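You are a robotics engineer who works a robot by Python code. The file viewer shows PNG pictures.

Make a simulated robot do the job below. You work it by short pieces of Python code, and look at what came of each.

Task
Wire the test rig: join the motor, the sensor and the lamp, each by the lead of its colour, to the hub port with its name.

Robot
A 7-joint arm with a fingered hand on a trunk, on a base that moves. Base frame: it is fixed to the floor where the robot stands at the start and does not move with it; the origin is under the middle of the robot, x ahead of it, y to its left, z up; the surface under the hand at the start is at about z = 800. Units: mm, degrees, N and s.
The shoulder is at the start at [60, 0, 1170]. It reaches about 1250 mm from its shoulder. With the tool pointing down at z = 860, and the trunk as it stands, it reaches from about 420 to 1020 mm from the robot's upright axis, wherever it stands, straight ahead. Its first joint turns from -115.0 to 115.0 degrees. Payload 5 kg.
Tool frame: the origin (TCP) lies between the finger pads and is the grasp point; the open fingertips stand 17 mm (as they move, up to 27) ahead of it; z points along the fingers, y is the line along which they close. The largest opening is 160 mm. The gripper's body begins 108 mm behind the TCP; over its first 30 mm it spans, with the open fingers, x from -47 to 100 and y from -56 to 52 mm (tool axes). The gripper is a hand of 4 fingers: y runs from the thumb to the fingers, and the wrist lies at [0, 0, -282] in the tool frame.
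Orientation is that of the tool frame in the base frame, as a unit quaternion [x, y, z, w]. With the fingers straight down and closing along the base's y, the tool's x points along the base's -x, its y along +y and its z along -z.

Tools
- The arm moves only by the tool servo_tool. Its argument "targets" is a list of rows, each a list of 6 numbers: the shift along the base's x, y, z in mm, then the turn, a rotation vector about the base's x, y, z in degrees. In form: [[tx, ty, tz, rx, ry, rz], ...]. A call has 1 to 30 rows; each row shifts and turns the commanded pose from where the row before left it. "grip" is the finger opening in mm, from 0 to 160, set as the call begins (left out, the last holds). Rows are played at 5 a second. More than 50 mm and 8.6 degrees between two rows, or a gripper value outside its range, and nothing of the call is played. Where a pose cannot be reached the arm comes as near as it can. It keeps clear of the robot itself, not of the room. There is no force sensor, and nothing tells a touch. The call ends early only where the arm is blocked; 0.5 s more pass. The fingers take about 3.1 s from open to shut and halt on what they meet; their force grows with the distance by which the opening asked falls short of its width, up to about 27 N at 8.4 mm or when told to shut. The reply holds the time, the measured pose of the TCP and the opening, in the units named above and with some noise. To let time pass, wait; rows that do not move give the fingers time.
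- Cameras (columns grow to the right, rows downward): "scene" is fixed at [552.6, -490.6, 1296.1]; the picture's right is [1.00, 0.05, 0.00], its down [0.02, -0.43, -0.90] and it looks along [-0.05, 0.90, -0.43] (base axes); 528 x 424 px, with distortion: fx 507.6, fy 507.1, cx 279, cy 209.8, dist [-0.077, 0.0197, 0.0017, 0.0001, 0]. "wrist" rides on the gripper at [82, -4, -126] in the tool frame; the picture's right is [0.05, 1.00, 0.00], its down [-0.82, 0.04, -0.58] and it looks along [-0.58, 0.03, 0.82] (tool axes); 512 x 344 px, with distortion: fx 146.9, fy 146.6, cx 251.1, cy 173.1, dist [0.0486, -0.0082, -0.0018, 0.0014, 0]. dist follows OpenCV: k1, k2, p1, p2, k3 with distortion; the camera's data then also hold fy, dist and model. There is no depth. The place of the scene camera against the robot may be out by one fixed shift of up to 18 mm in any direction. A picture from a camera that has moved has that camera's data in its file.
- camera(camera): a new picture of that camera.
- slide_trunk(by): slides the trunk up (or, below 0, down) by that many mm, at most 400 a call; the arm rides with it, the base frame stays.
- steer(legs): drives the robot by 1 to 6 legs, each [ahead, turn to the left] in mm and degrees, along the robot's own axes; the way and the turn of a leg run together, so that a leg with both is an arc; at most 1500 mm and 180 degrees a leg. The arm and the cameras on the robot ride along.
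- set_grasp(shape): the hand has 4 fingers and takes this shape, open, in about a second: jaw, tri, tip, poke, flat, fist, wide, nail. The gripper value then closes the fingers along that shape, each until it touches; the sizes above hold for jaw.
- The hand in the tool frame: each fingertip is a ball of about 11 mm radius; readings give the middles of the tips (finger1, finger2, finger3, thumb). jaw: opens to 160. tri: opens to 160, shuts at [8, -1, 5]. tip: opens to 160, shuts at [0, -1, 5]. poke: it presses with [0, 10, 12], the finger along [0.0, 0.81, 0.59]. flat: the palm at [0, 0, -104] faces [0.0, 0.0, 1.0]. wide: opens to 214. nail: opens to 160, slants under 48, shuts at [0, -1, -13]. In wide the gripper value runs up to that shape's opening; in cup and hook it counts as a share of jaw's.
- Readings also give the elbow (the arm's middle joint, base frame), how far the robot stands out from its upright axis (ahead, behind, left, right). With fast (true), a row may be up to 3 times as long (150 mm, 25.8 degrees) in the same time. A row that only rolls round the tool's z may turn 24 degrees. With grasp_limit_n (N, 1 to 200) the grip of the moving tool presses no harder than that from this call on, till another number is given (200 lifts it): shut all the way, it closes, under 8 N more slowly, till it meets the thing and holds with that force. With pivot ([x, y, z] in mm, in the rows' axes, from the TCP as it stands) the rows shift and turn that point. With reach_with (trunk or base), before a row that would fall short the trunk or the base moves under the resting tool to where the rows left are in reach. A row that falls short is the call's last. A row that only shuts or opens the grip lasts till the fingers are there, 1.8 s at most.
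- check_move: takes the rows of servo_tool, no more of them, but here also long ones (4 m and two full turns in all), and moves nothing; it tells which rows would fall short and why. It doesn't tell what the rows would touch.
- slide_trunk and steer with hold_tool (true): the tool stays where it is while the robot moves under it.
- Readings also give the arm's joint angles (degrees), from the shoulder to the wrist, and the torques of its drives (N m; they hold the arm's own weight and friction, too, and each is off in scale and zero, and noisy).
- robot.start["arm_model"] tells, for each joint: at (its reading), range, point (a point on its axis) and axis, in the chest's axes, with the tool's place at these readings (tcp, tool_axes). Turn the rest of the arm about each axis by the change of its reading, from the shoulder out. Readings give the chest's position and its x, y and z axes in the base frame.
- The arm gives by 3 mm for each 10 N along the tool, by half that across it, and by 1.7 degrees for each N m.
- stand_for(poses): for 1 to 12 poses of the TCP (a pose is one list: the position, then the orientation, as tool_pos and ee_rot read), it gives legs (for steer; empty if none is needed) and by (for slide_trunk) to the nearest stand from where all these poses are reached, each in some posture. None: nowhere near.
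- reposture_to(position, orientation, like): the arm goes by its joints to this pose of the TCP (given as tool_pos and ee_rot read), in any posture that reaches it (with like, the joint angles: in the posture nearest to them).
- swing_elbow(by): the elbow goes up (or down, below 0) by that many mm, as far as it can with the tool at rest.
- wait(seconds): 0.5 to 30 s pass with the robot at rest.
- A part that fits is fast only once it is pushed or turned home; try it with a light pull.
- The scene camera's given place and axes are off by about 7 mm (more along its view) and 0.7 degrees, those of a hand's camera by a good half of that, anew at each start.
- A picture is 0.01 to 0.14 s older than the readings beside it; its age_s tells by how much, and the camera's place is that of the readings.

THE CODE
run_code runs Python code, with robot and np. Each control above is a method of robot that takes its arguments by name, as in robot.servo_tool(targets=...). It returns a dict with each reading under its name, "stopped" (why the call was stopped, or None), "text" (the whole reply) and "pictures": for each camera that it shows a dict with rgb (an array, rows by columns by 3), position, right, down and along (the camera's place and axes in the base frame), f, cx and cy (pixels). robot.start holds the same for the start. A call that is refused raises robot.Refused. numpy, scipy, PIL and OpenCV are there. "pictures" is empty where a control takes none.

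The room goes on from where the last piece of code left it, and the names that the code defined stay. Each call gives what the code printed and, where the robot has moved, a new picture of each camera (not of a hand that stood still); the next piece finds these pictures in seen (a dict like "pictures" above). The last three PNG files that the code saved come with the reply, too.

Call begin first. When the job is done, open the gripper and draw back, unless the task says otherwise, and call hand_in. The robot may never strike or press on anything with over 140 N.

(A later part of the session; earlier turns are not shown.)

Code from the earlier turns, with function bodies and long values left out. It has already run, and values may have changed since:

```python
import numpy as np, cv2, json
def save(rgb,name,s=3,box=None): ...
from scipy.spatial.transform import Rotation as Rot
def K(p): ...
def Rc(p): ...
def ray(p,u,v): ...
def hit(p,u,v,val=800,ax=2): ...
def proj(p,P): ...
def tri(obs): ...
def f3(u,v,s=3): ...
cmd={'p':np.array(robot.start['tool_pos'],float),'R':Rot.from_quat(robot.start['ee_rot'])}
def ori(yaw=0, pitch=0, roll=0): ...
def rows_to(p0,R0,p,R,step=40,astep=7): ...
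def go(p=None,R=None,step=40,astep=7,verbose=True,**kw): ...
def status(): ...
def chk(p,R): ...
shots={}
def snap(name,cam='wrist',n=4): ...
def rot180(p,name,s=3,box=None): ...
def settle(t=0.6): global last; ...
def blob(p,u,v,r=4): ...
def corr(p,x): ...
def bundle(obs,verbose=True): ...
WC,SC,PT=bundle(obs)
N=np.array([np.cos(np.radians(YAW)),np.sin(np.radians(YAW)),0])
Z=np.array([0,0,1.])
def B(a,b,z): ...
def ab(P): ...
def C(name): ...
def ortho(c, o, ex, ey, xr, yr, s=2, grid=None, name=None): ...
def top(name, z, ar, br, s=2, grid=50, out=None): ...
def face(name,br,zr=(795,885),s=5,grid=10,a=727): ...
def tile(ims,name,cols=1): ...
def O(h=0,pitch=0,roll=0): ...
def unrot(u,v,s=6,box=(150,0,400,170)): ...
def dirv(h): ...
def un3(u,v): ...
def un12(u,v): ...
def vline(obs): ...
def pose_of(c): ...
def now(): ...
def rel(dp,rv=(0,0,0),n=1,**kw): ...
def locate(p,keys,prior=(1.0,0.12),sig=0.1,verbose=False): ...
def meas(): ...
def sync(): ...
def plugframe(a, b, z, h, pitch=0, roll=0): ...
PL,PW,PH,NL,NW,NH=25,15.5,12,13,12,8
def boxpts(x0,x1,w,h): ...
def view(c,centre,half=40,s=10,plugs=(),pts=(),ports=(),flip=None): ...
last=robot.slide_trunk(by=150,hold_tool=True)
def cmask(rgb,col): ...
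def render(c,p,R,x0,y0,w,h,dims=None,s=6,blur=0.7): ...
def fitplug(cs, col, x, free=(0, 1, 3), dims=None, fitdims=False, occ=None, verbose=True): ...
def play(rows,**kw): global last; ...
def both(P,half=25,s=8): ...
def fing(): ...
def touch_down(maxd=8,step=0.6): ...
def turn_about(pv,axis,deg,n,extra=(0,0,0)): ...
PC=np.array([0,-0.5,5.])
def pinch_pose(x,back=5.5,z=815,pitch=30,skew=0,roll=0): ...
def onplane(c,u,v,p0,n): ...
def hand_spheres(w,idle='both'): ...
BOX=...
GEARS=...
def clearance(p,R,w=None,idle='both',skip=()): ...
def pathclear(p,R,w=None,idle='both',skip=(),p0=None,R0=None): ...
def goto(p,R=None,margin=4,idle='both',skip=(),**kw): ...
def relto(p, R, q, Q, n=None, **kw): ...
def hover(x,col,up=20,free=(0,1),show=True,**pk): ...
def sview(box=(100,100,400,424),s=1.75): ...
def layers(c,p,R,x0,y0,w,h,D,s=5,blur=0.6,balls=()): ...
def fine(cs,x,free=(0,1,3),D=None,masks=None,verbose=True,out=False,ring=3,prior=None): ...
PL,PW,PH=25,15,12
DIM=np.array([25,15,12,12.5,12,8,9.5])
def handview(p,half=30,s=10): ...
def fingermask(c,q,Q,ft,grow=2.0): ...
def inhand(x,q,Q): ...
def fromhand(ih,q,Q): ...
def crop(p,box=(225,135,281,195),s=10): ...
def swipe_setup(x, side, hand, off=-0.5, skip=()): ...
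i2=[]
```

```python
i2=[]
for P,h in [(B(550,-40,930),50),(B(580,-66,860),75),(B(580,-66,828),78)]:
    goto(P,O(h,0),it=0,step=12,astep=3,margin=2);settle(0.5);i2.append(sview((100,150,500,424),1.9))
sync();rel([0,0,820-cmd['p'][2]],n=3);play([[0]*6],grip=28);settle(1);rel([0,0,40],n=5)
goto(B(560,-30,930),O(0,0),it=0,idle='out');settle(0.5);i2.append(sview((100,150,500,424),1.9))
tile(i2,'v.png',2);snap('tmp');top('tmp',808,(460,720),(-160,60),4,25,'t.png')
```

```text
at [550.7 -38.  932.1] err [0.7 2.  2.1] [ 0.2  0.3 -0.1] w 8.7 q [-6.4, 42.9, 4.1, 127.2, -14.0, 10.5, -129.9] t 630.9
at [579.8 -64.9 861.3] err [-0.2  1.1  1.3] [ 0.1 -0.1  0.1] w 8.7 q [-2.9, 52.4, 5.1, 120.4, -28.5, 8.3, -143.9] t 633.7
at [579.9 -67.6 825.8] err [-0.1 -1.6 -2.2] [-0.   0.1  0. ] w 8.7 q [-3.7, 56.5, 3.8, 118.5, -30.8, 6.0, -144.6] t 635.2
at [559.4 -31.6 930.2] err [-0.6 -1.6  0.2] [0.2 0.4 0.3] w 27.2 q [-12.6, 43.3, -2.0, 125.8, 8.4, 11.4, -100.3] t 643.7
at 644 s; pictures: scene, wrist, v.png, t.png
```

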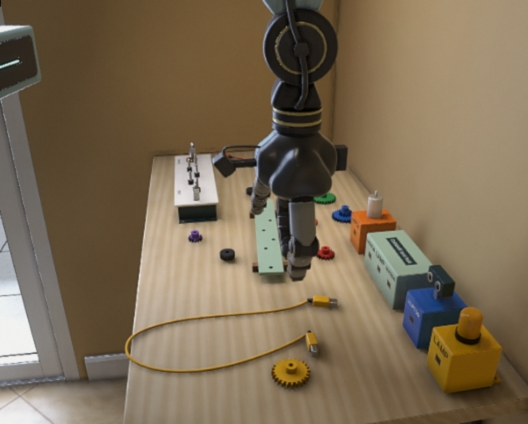

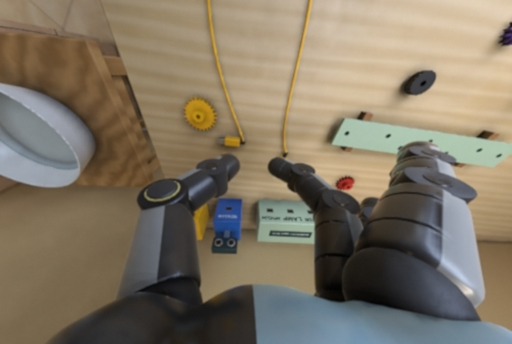

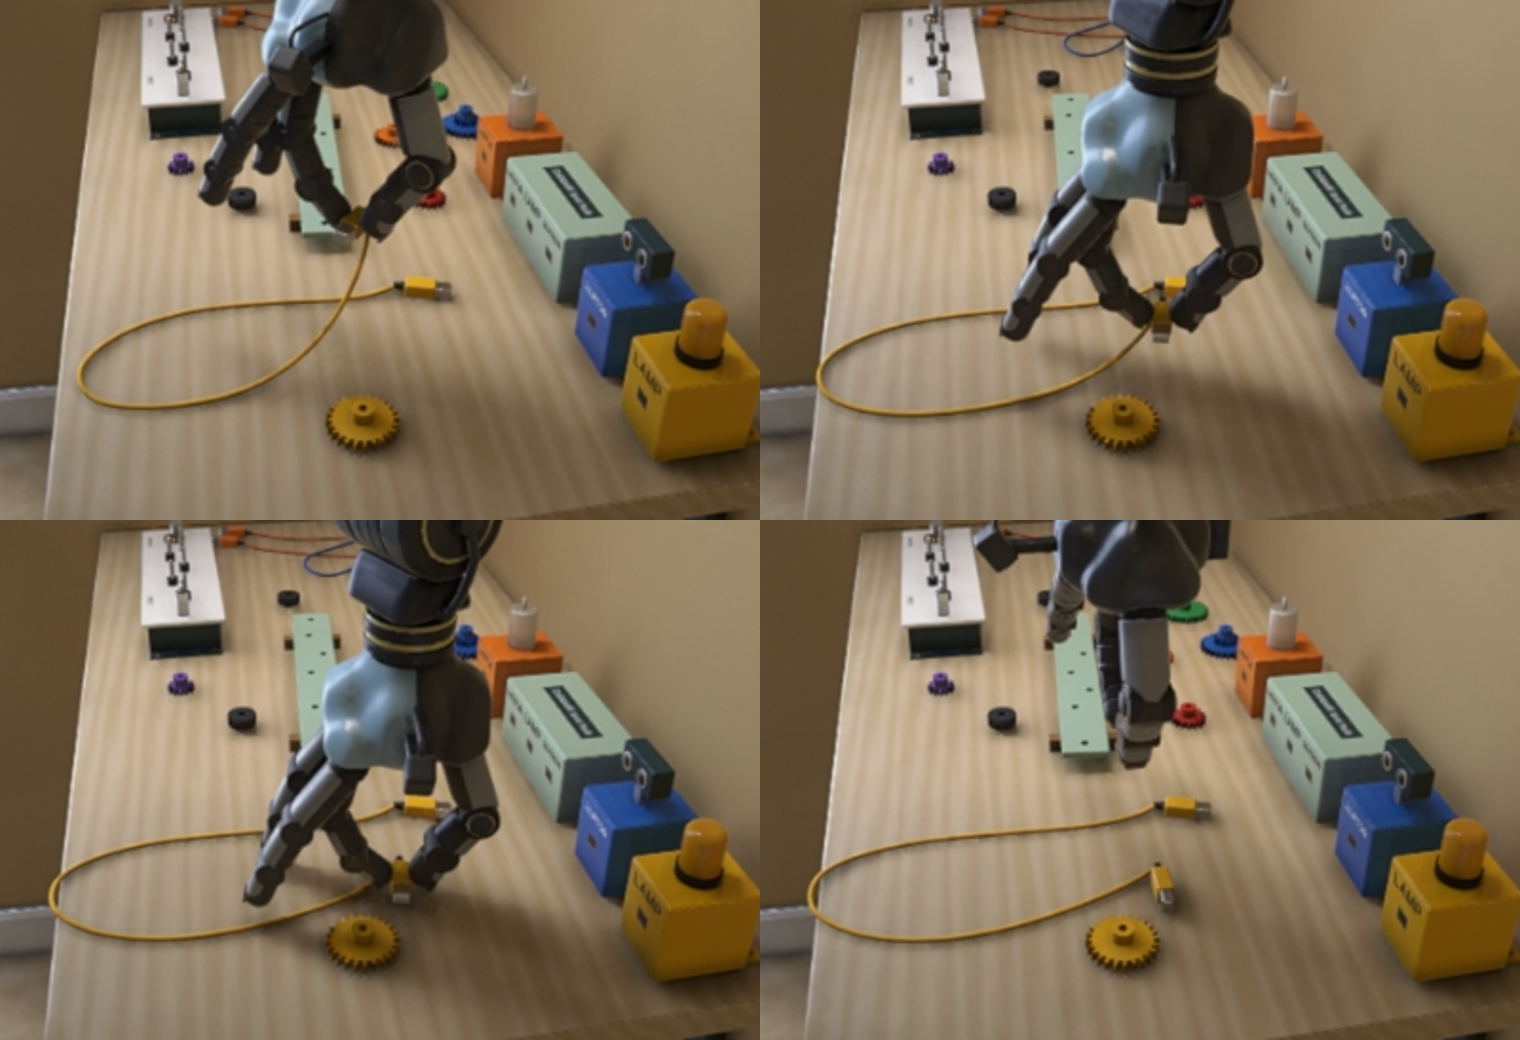

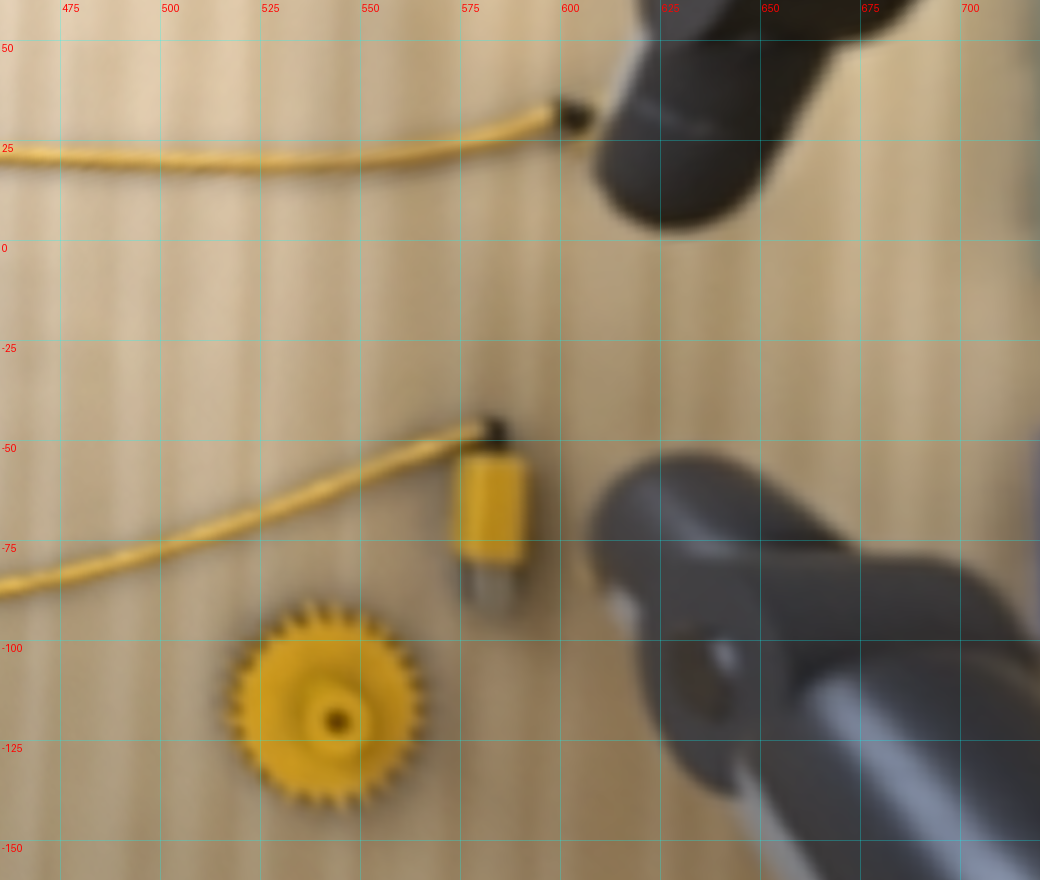

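```python
import inspect
print(meas())
print(PT)
print(BOX, GEARS)
```

```text
[ 0.  90.5  6. ] 'numpy.ndarray' object has no attribute '__name__'
(array([552. ,  95.4, 930.2]), Rotation.from_matrix(array([[-1. , -0.2, -0. ],
                            [-0.2,  1. ,  0. ],
                            [ 0. ,  0. , -1. ]])))
{'bk1': array([431.3, 294. , 817. ]), 'h1': array([513.6, 239.7, 821.4]), 'h2': array([500.3, 303.6, 821.6]), 'h3': array([512. , 337.8, 821.7]), 'h4': array([491.3, 372.2, 821.7]), 'h5': array([501.1, 415.4, 821.7]), 'h6': array([482.1, 459.7, 821.8]), 'h7': array([481. , 500.6, 821.8]), 'hl': array([694.5, 223.4, 834.9]), 'hm': array([684.4, 267.1, 834.9]), 'hs': array([704.6, 179.7, 834.9]), 'pl': array([744.2,   9.5, 834.8]), 'pm': array([665.2, 349.7, 834.9]), 'ps': array([725. ,  92.1, 834.9]), 'yg': array([554.8,   7.5, 819. ])}
{'motor': (727, 797, 163, 218, 867), 'mcyl': (746, 778, 175, 207, 918), 'hub': (727, 797, -7, 130, 867), 'sensor': (727, 797, -101, -47, 867), 'shead': (748, 780, -99, -49, 915), 'lamp': (727, 797, -186, -131, 867), 'dome': (744, 780, -177, -141, 918), 'wallA': (843, 2000, -2000, 2000, 3000), 'wallB': (-1000, 2000, 772, 2000, 3000), 'plate': (390, 486, 340, 659, 843), 'posts': (418, 455, 365, 645, 900), 'board': (525, 612, 103, 400, 822), 'table': (330, 843, -215, 772, 801)} {'ygear': (542, -118, 27, 820), 'bk1': (487, 190, 15, 818), 'bk2': (570, 468, 15, 818), 'purple': (429, 272, 14, 828), 'red': (666, 172, 18, 822), 'ogear': (663, 305, 23, 820), 'bgear': (748, 315, 28, 830), 'green': (727, 413, 30, 820)}
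at 644 s; pictures: none, as the robot has not moved
```

```python
snap('w',n=2); snap('s','scene',n=2)
save(shots['w']['rgb'],'w.png',s=2)
save(shots['s']['rgb'],'s.png',s=2)
```

```text
at 644 s; pictures: w.png, s.png
```

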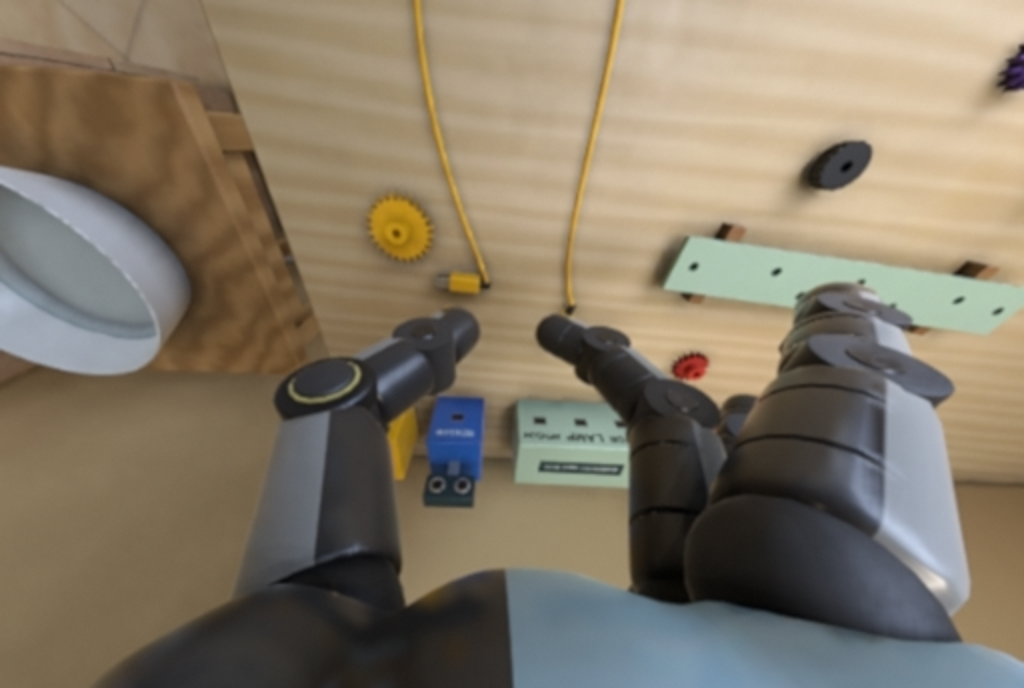

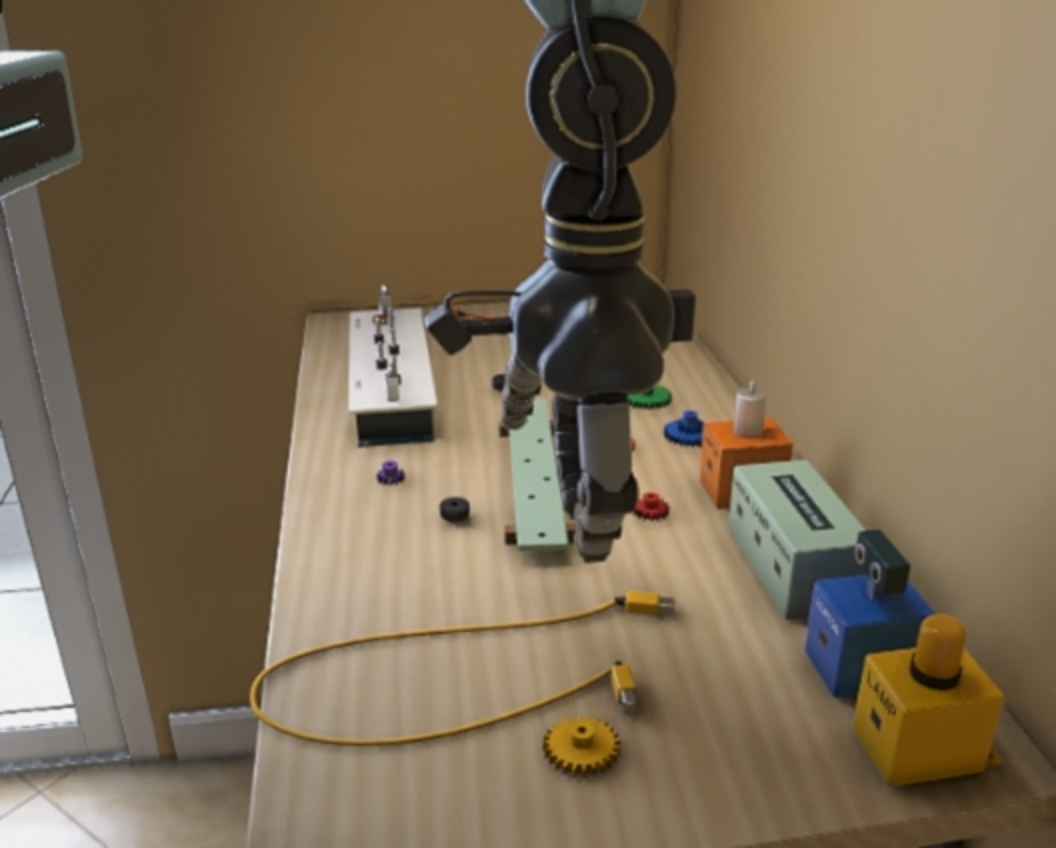

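```python
print(PC,DIM,PL,PW,PH,NL,NW,NH)
print(last.keys())
tile(both(B(582,-66,808),half=20,s=10)+both(B(619,28,808),half=20,s=10),'v.png',2)
```

```text
[ 0.  -0.5  5. ] [25.  15.  12.  12.5 12.   8.   9.5] 25 15 12 13 12 8
dict_keys(['stopped', 'text', 'clock', 'tool_pos', 'ee_rot', 'width', 'shape', 'fingertips', 'joint angles', 'joint torques', 'elbow', 'trunk travel left (down, up)', 'robot x, y, heading', 'stands out', 'chest position', 'chest axes', 'pictures'])
at 644 s; pictures: v.png
```

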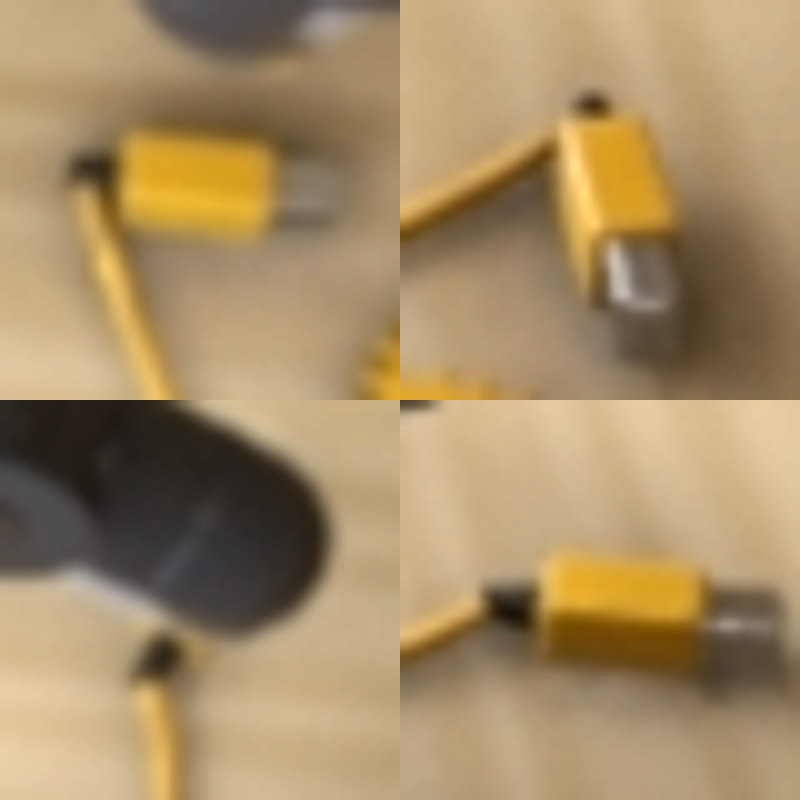

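```python
xB=np.array([619,28,807.3,-10,0,0.])
P,R=pinch_pose(xB,back=5.5,z=819,pitch=0,skew=6)
rel([0,0,0],grip=30)
print(pathclear(P+25*Z,R,idle='out'))
goto(P+25*Z,R,it=0,idle='out');settle(0.6)
p=snap('hB');c=C(p);q,Q=pose_of(p)
cs=C(snap('hBs','scene'))
x1=fitplug([c],'yellow',xB,free=(0,1,3))
m=fingermask(c,q,Q,last['fingertips'])
x2=fine([c],x1,masks=[m]);x3=fine([c],x1,free=(0,1,3,5),masks=[m])
tile([view(c,B(*x2[:3]),plugs=[plugframe(*x2)]),view(cs,B(*x2[:3]),plugs=[plugframe(*x2)])],'v.png',2)
```

```text
(30.5, 'board', 'idleO', np.float64(1.0))
at [613.2  29.9 849.1] err [-0.4  0.4  0.1] [-0.3  0.1 -0.2] w 28.5 q [-20.5, 54.7, -3.1, 114.9, 11.7, 11.0, -91.7] t 645.6
fit [620.3  25.9 807.3 -18.5   0.    0.   25.   15.   12. ] cost 6.24
fine [618.9  26.5 807.3 -17.7   0.    0.   25.   15.   12.   12.5  12.    8.    9.5] cost/px 0.33
fine [618.8  26.2 807.3 -18.8   0.   -5.5  25.   15.   12.   12.5  12.    8.    9.5] cost/px 0.32
at 646 s; pictures: scene, wrist, v.png
```

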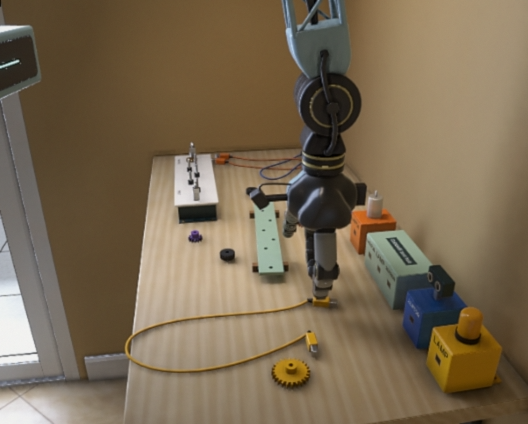

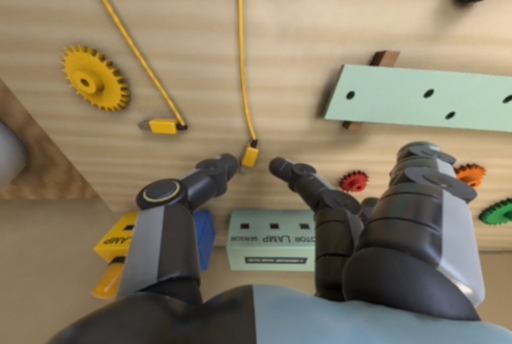

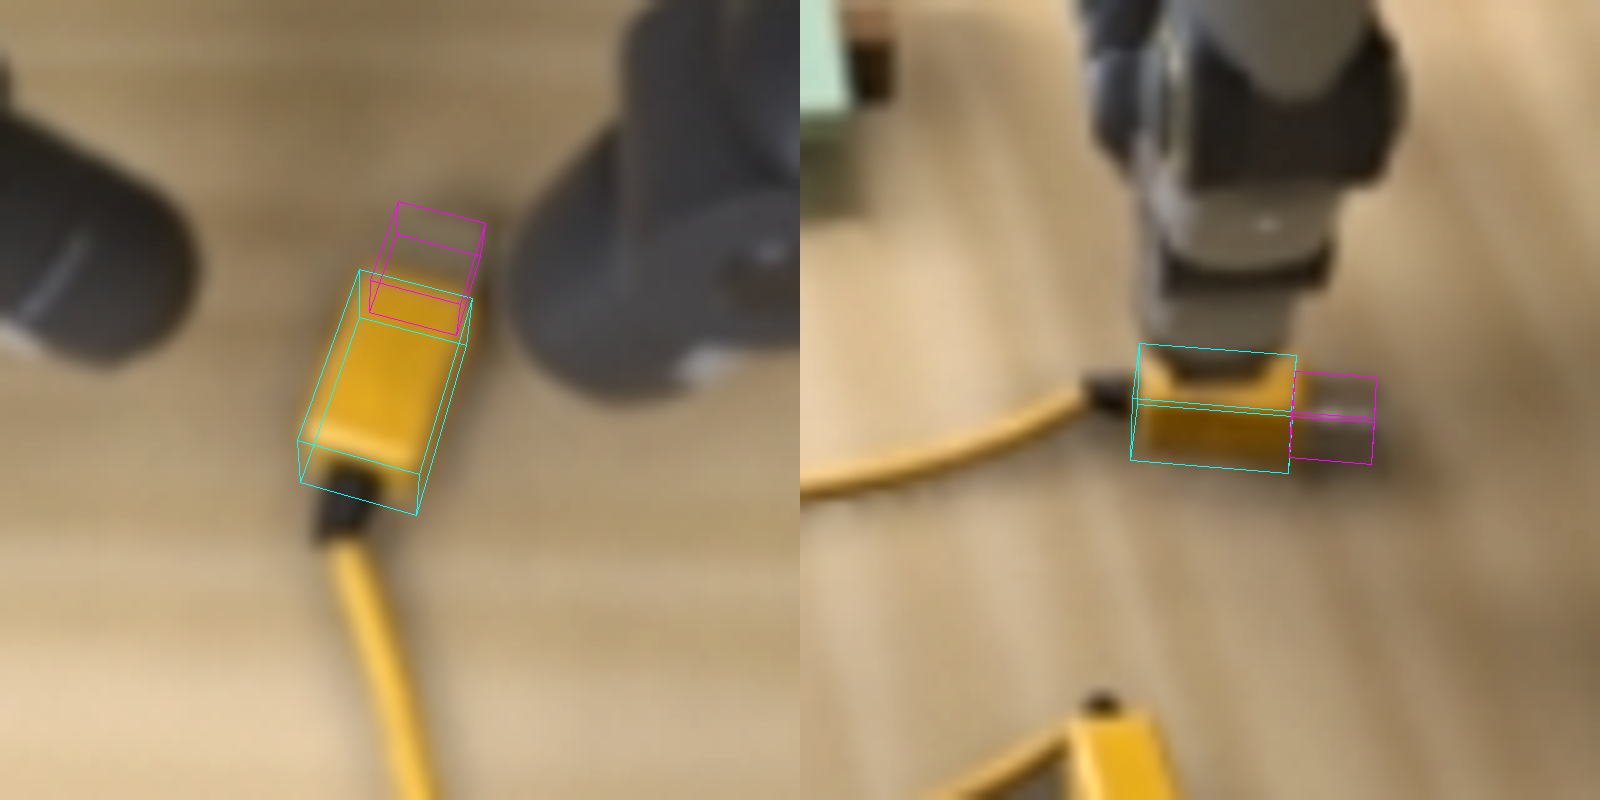

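```python
xB=x2.copy()
im=top('w',821.5,(480,740),(-20,220),s=3,grid=20)
im2=top('hB',821.5,(480,740),(-20,220),s=3,grid=20)
tile([im,im2],'v.png',2)
for sk in (8,4,0,-4):
    P,R=pinch_pose(xB,back=5.5,z=819,pitch=0,skew=sk)
    print(sk,[ab(P+R.apply(v)).round(0) for v in ([30,95,4.5],[-30,95,4.5],[30,125,-15])],clearance(P,R,skip=('table',))[:2])
```

```text
8 [array([600., 127., 820.]), array([659., 117., 820.]), array([605., 157., 839.])] [(-14.0, 'board', 'idleI'), (7.0, 'red', 'idleO')]
4 [array([607., 128., 820.]), array([666., 114., 820.]), array([614., 157., 839.])] [(-14.0, 'board', 'idleI'), (9.2, 'red', 'idleO')]
0 [array([614., 128., 820.]), array([671., 110., 820.]), array([623., 157., 839.])] [(-9.3, 'board', 'idleI'), (13.6, 'red', 'idleO')]
-4 [array([621., 128., 820.]), array([677., 106., 820.]), array([632., 156., 839.])] [(-2.3, 'board', 'idleI'), (14.3, 'red', 'idleO')]
at 646 s; pictures: v.png
```

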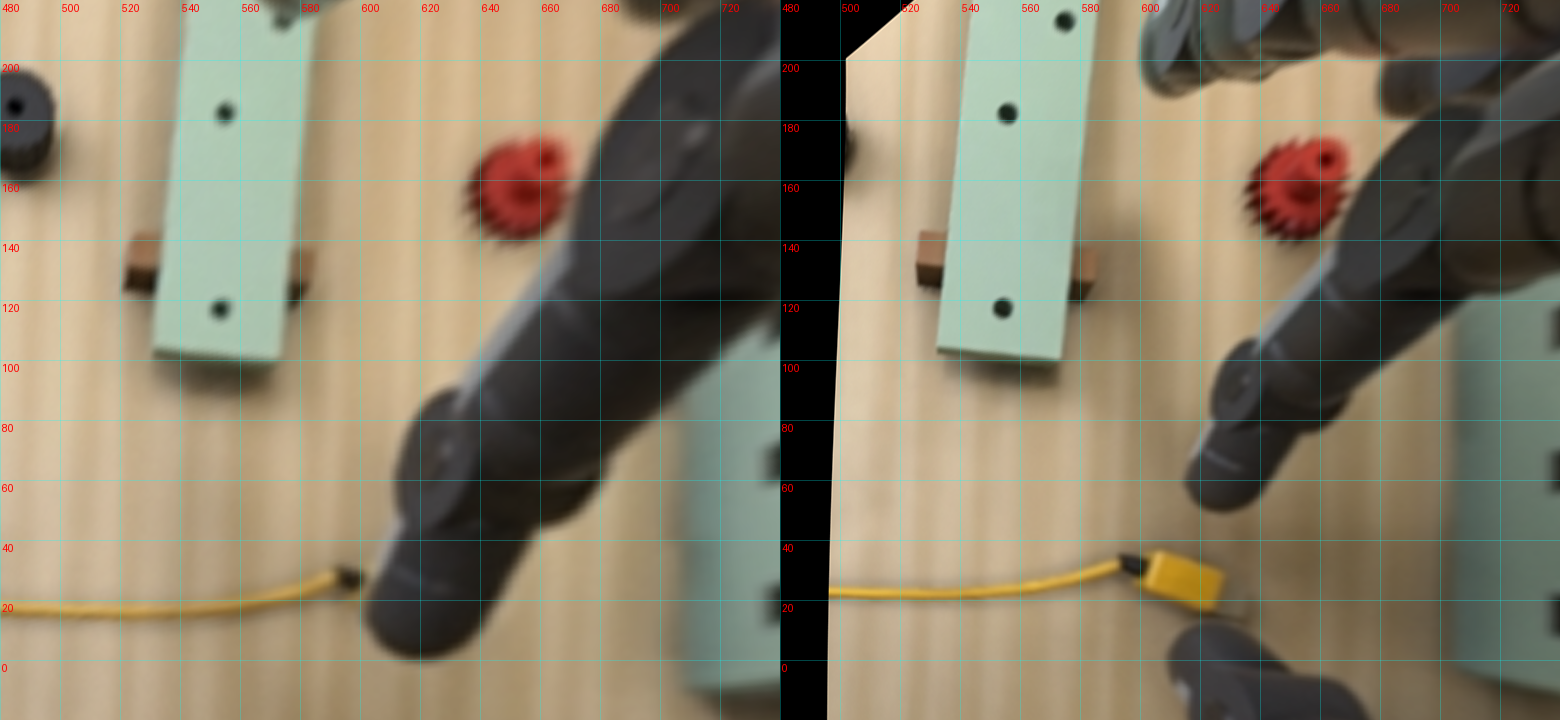

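```python
BOX['board']=(530,612,200,400,822);BOX['board0']=(520,590,100,200,822)
P,R=pinch_pose(xB,back=5.5,z=814,pitch=0,skew=4)
print(ab(P),clearance(P,R,skip=('table',))[:2])
goto(P+14*Z,R,it=0,idle='out');settle(0.5)
p=snap('t1');c=C(p);q,Q=pose_of(p);m=fingermask(c,q,Q,last['fingertips'])
x2=fine([c],xB,masks=[m])
P,R=pinch_pose(x2,back=5.5,z=814,pitch=0,skew=4)
print('corr',ab(P+14*Z-q),(R*Q.inv()).as_rotvec(degrees=True))
relto(P+3*Z,R,q,Q);settle(0.4)
p=snap('t2');c=C(p);q,Q=pose_of(p);m=fingermask(c,q,Q,last['fingertips'])
x3=fine([c],x2,masks=[m])
print('inhand',inhand(x3,q,Q)[0],ab(q))
tile([view(c,B(*x3[:3]),plugs=[plugframe(*x3)]),view(C(snap('tmps','scene',2)),B(*x3[:3]),plugs=[plugframe(*x3)])],'v.png',2)
```

```text
[613.8  28.6 819. ] [(4.6, 'board0', 'idleI'), (5.3, 'red', 'idleO')]
at [613.1  28.4 832. ] err [-0.8 -0.2 -1. ] [-0.2 -0.2 -0.2] w 28.5 q [-20.5, 56.5, -3.5, 114.4, 15.9, 9.4, -86.3] t 647.1
fine [618.9  27.  807.3 -18.1   0.    0.   25.   15.   12.   12.5  12.    8.    9.5] cost/px 0.31
corr [1.  0.9 1.5] [ 0.3  0.2 -0.2]
Traceback (most recent call last):
  File "code74", line 9, in <module>
    relto(P+3*Z,R,q,Q);settle(0.4)
                       ~~~~~~^^^^^
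  File "code6", line 4, in settle
    last=robot.wait(seconds=t)
Refused: 0.4 is not a number from 0.5 to 30
at 648 s; pictures: scene, wrist
```

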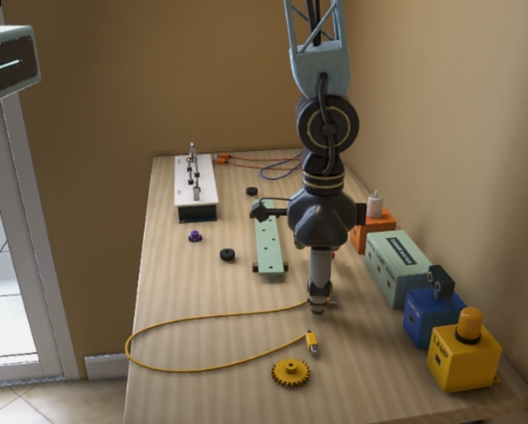

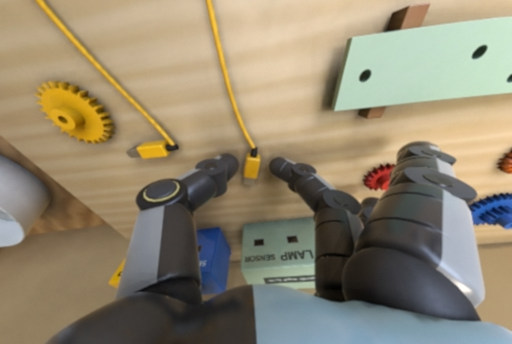

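```python
settle(0.5)
p=snap('t2');c=C(p);q,Q=pose_of(p);m=fingermask(c,q,Q,last['fingertips'])
x3=fine([c],x2,masks=[m])
print('inhand',inhand(x3,q,Q)[0],ab(q),fing())
tile([view(c,B(*x3[:3]),plugs=[plugframe(*x3)]),view(C(snap('tmps','scene',2)),B(*x3[:3]),plugs=[plugframe(*x3)])],'v.png',2)
print(touch_down(6,0.7))
```

```text
fine [620.1  25.9 807.3 -18.1   0.    0.   25.   15.   12.   12.5  12.    8.    9.5] cost/px 0.34
inhand [-5.5 -1.8 16. ] [615.1  28.9 823.3] (28.5, (0.3, 25.5, 6.6), (-0.1, -26.8, 3.8))
   [615.   28.9 823.8] (28.5, (0.3, 25.5, 6.6), (-0.1, -26.8, 3.8)) [-3.64, 0.0, 0.23, 0.06]
   [614.4  29.5 821.3] (28.5, (0.3, 25.5, 6.6), (-0.1, -26.8, 3.8)) [-2.88, 0.04, 0.14, -0.18]
   [614.3  29.5 821.4] (28.5, (0.3, 25.5, 6.6), (-0.1, -26.8, 3.8)) [-3.47, 0.02, -0.03, -0.07]
   [614.1  28.3 820.4] (28.5, (0.3, 25.5, 6.6), (-0.1, -26.8, 3.8)) [-2.68, -0.02, -0.11, -0.17]
   [615.8  27.8 819.6] (28.5, (0.3, 25.5, 6.6), (-0.1, -26.8, 3.8)) [-3.52, 0.17, -0.02, -0.28]
   [615.8  27.9 819.6] (28.5, (0.3, 25.5, 6.6), (-0.1, -26.8, 3.8)) [-3.49, -0.1, 0.23, 0.01]
   [615.6  29.5 819. ] (29.7, (0.3, 25.5, 6.6), (0.0, -27.8, 4.3)) [-3.15, 0.15, -0.04, -0.19]
True
at 652 s; pictures: scene, wrist, v.png
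```

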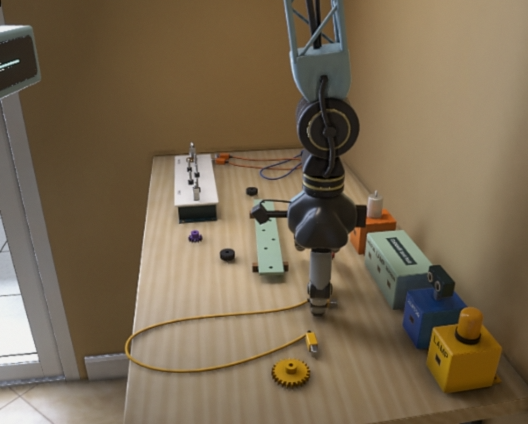

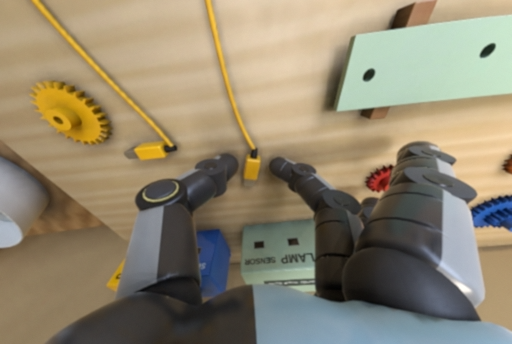

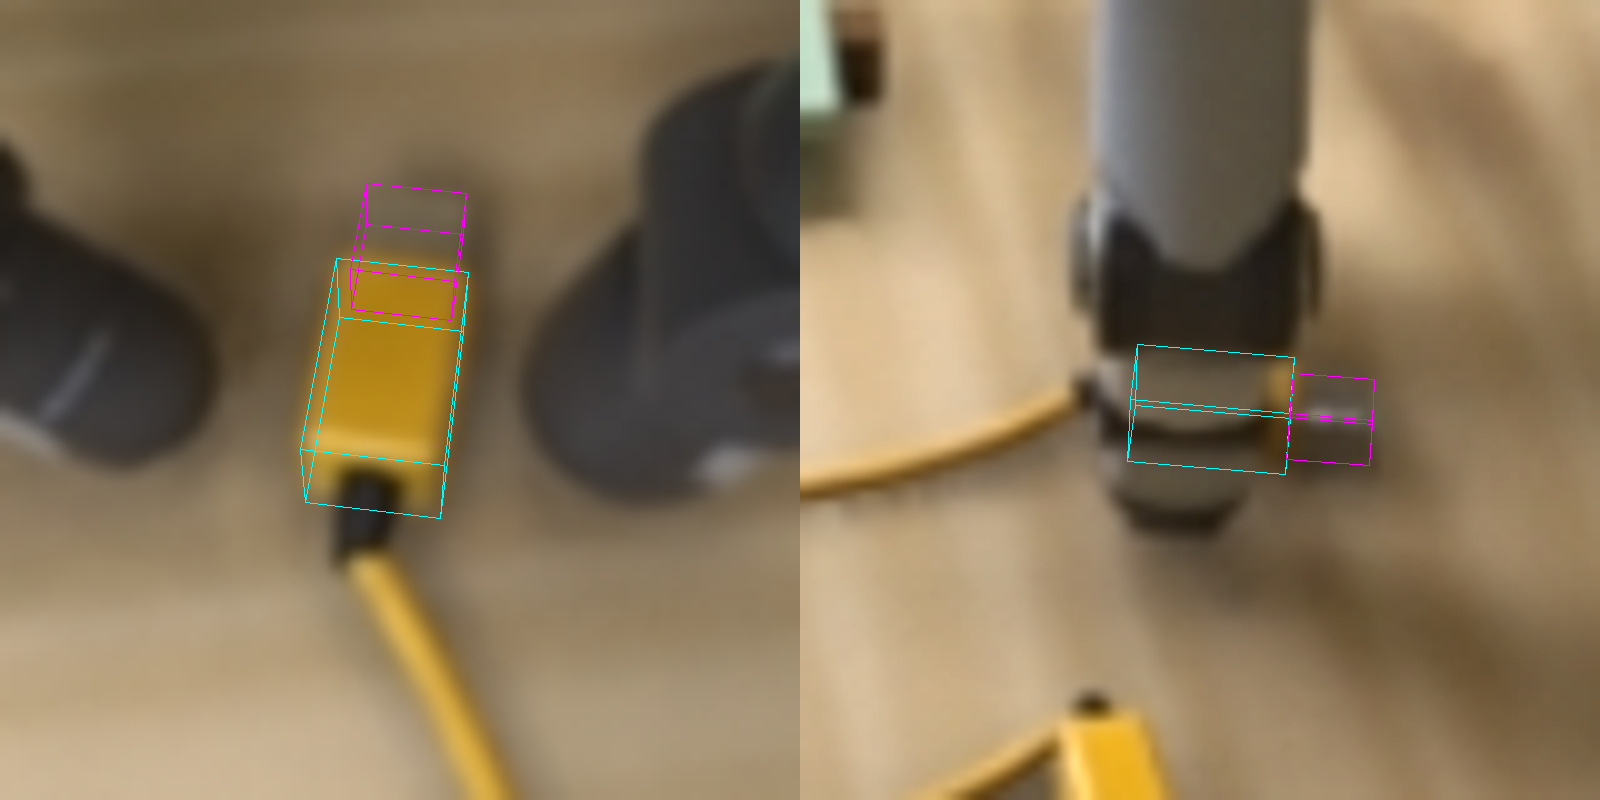

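```python
rel([0,0,-1.5])
rel([0,0,0],grip=0,grasp_limit_n=8);settle(1.4);print(fing())
rel([0,0,4],n=2);print(fing())
rel([0,0,24],n=4);settle(0.6);print(fing(),last['fingertips'])
p=snap('g1');c=C(p);q,Q=pose_of(p);m=fingermask(c,q,Q,last['fingertips']);cs=C(snap('tmps','scene',2))
x=x3.copy();x[2]=q[2]-11.5;x[3]+=2
xa=fine([c],x,free=(0,1,3),masks=[m])
xb=fine([c],xa,free=(0,1,2,3,4),masks=[m])
print('inhand',inhand(xa,q,Q)[0],inhand(xb,q,Q)[0],ab(q))
tile([view(c,B(*xa[:3]),plugs=[plugframe(*xa)]),view(cs,B(*xa[:3]),plugs=[plugframe(*xa)])],'v.png',2)
```

```text
(10.9, (-0.2, 12.8, 6.7), (0.3, -20.4, 4.1))
(10.7, (-0.2, 12.8, 6.7), (0.2, -19.7, 3.9))
(10.7, (-0.2, 12.8, 6.7), (0.2, -19.7, 3.9)) [[29.7, 94.9, 4.3], [-0.2, 12.8, 6.7], [-30.2, 94.9, 4.3], [0.2, -19.7, 3.9]]
fine [620.9  23.5 833.  -16.1   0.    0.   25.   15.   12.   12.5  12.    8.    9.5] cost/px 0.32
fine [623.8  22.9 827.9 -16.3  -0.5   0.   25.   15.   12.   12.5  12.    8.    9.5] cost/px 0.30
inhand [-5.1 -3.3 11.5] [-8.1 -3.2 16.6] [616.7  27.9 844.5]
at 657 s; pictures: scene, wrist, v.png
```

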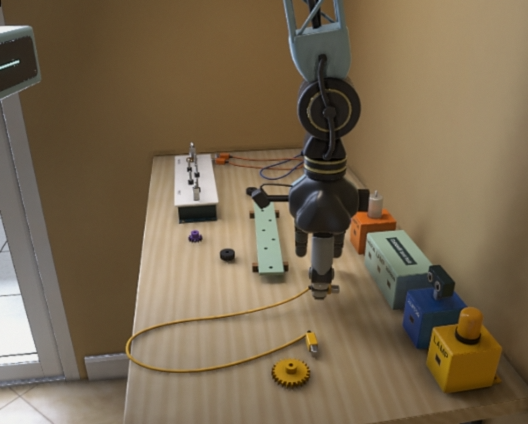

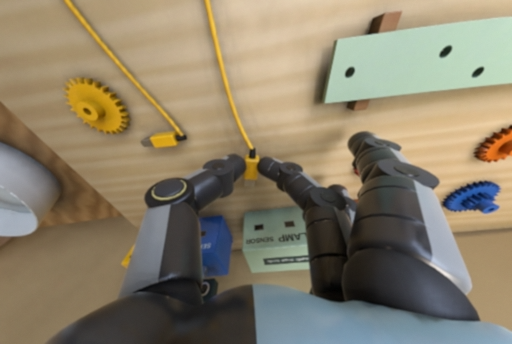

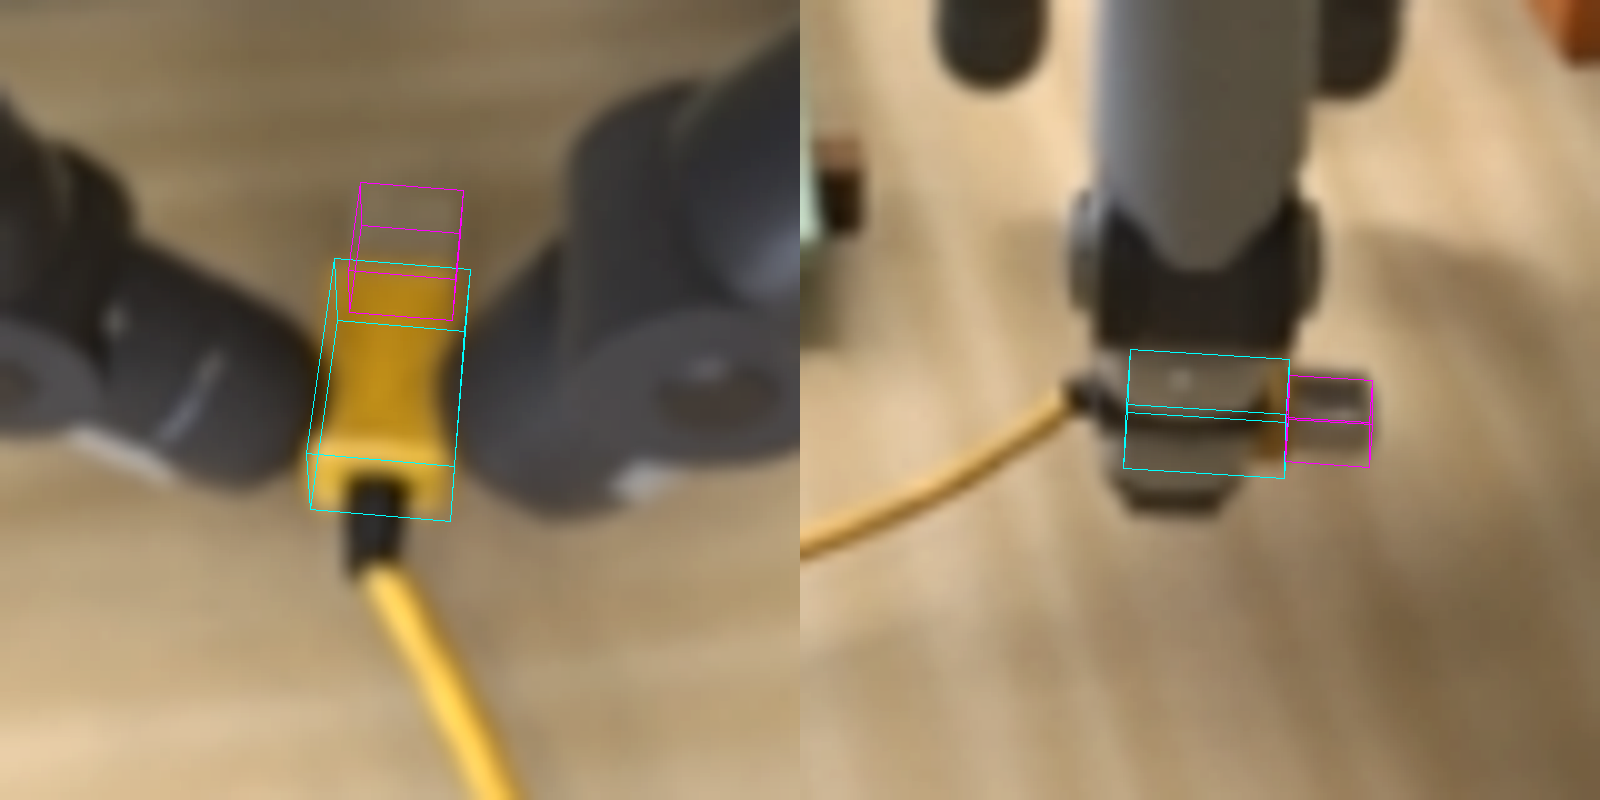

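```python
ih=inhand(xa,q,Q)
def tool_for(x,ih):
    p,R=plugframe(*x[:6]);Q=R*ih[1].inv();return p-Q.apply(ih[0]),Q
def nosex(k,gap,h=0,db=0,dz=0,pitch=0):
    # plug pose whose nose tip is gap before the port's face
    a=ab(PT[k]);tip=B(727-gap,a[1]+db,a[2]+dz);R=plugframe(0,0,0,h,pitch)[1];c=ab(tip-R.apply([25,0,0]))
    return np.array([*c,h,pitch,0])
Pt,Rt=tool_for(nosex('hl',12,4),ih)
print(ab(Pt),(Rt*O(0).inv()).as_rotvec(degrees=True),clearance(Pt,Rt,idle='in')[:3])
rel([0,0,8],n=2)
goto(Pt+5*Z,Rt,it=0,idle='in',step=12);rel([0,0,-5],n=2);settle(0.6);print(fing())
p=snap('i1');ps=snap('i1s','scene')
q,Q=pose_of(p);x=fromhand(ih,q,Q);print(x)
tile([view(C(p),PT['hl']-15*N,half=40,s=10,plugs=[plugframe(*x)],ports=['hl','hs']),view(C(ps),PT['hl']-15*N,half=40,s=10,plugs=[plugframe(*x)],ports=['hl','hs','hm'])],'v.png',2)
```

```text
[684.6  61.6 846.4] [ 0.2 -0.   6.5] [(11.6, 'red', 'idleI'), (12.1, 'motor', 'idleI'), (15.3, 'hub', 'idleI')]
at [684.4  62.2 851.1] err [-0.2  0.5 -0.3] [-0.3  0.1 -0.3] w 10.7 q [-22.8, 57.2, -3.5, 104.1, 8.9, 19.0, -96.8] t 659.9
(10.7, (-0.2, 12.8, 6.7), (0.2, -19.7, 3.9))
[690.3  58.6 835.3   3.6  -0.2  -0.3]
at 661 s; pictures: scene, wrist, v.png
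```

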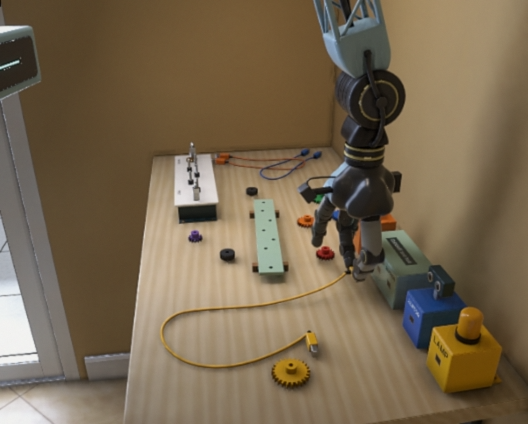

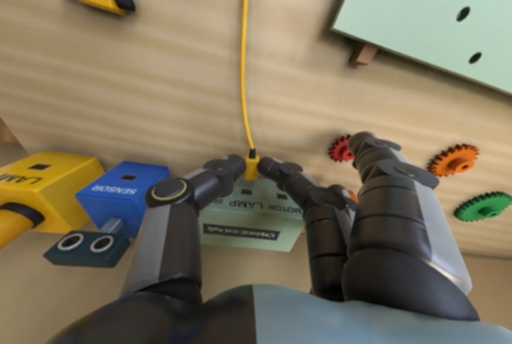

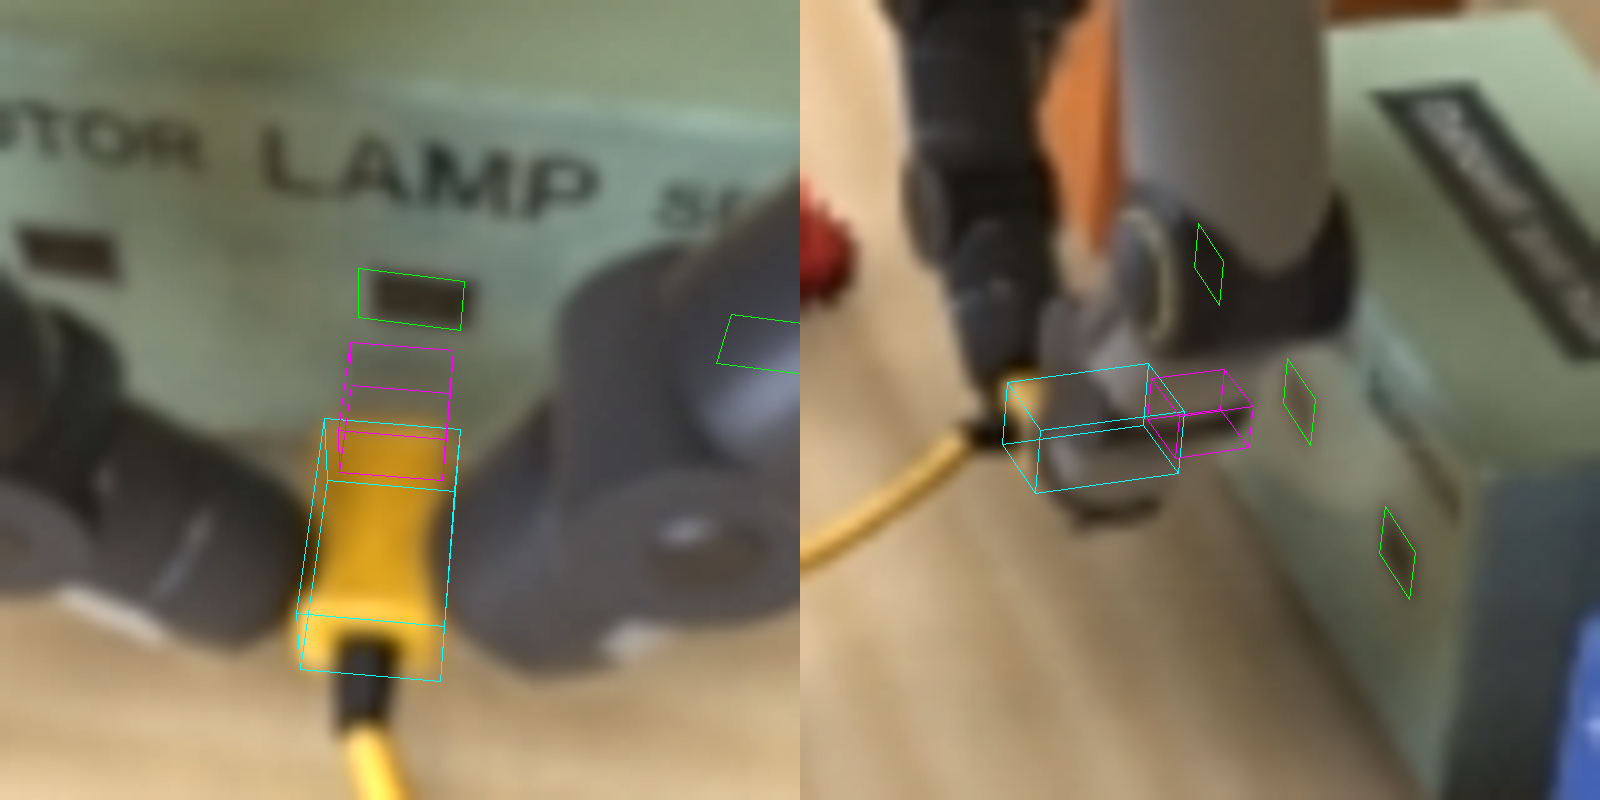

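```python
cw,xw,rw=locate(p,['hl','hm','pl','ps','h1','h2'],verbose=True);print(xw,rw.round(2))
cs,xs,rs=locate(ps,['hs','pl','ps','h1','h2','h3'],verbose=True);print(xs,rs.round(2))
def hand_from(cw,p):
    # tool pose that goes with a corrected camera
    c0=C(p);q,Q=pose_of(p)
    M0=np.stack([c0['right'],c0['down'],c0['along']],1);M1=np.stack([cw['right'],cw['down'],cw['along']],1)
    dR=Rot.from_matrix(M1@M0.T);return cw['position']+dR.apply(q-c0['position']),dR*Q
q1,Q1=hand_from(cw,p);print(ab(q),ab(q1))
x=fromhand(ih,q1,Q1);print(x)
m=fingermask(cw,q1,Q1,last['fingertips']);ms=fingermask(cs,q1,Q1,last['fingertips'])
xa=fine([cw],x,free=(0,1,3),masks=[m])
def tip_err(x,k):
    p_,R_=plugframe(*x[:6]);return ab(p_+R_.apply([25,0,0]))-ab(PT[k])
print('tip',tip_err(xa,'hl'))
tile([view(cw,PT['hl']-15*N,half=25,s=16,plugs=[plugframe(*xa)],ports=['hl','hs']),view(cs,PT['hl']-15*N,half=25,s=16,plugs=[plugframe(*xa)],ports=['hl','hs','hm']),view(cw,PT['hl']-15*N,half=25,s=16),view(cs,PT['hl']-15*N,half=25,s=16)],'v.png',2)
```

```text
hl [247.5 191.5] [246.2, 191.53] 8
hm [282.8 196. ] [282.64, 183.33] 8
pl [ 40.7 166.1] [39.2, 166.47] 14
ps [129.3 177. ] [128.18, 177.19] 11
code7:13: RuntimeWarning: divide by zero encountered in divide
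  w=np.clip((bg-pa)/(bg-mn)-0.35,0,0.4)*(D<=r+1)
code7:13: RuntimeWarning: invalid value encountered in divide
  w=np.clip((bg-pa)/(bg-mn)-0.35,0,0.4)*(D<=r+1)
h1 [376.4 -11.8] [nan, nan] 10
h2 [466.3  12.5] [463.0, 13.61] 10
[ 1.1 -0.3 -0.4 -0.1  0.1  0. ] [ 0.1  0.   0.  -0.  -0.1  0.  -0.  -0. ]
hs [388.2 283.8] [388.32, 284.07] 6
pl [437.5 359.3] [437.54, 359.37] 8
ps [411.2 318.8] [411.13, 318.83] 7
h1 [270.4 267.1] [270.42, 266.96] 3
h2 [265.4 248. ] [265.3, 247.97] 3
h3 [272.9 238.9] [272.96, 238.98] 3
[-0.1  0.4 -0.   0.  -0.  -0. ] [-0.1 -0.2 -0.   0.   0.   0.  -0.   0.1  0.1 -0.  -0.1 -0. ]
[684.9  61.3 846.8] [684.3  62.7 847.1]
[689.8  60.  835.6   3.7  -0.1  -0.2]
fine [689.7  59.8 835.6   3.2  -0.1  -0.2  25.   15.   12.   12.5  12.    8.    9.5] cost/px 0.38
tip [-12.3   0.4   0.6]
at 661 s; pictures: v.png
```

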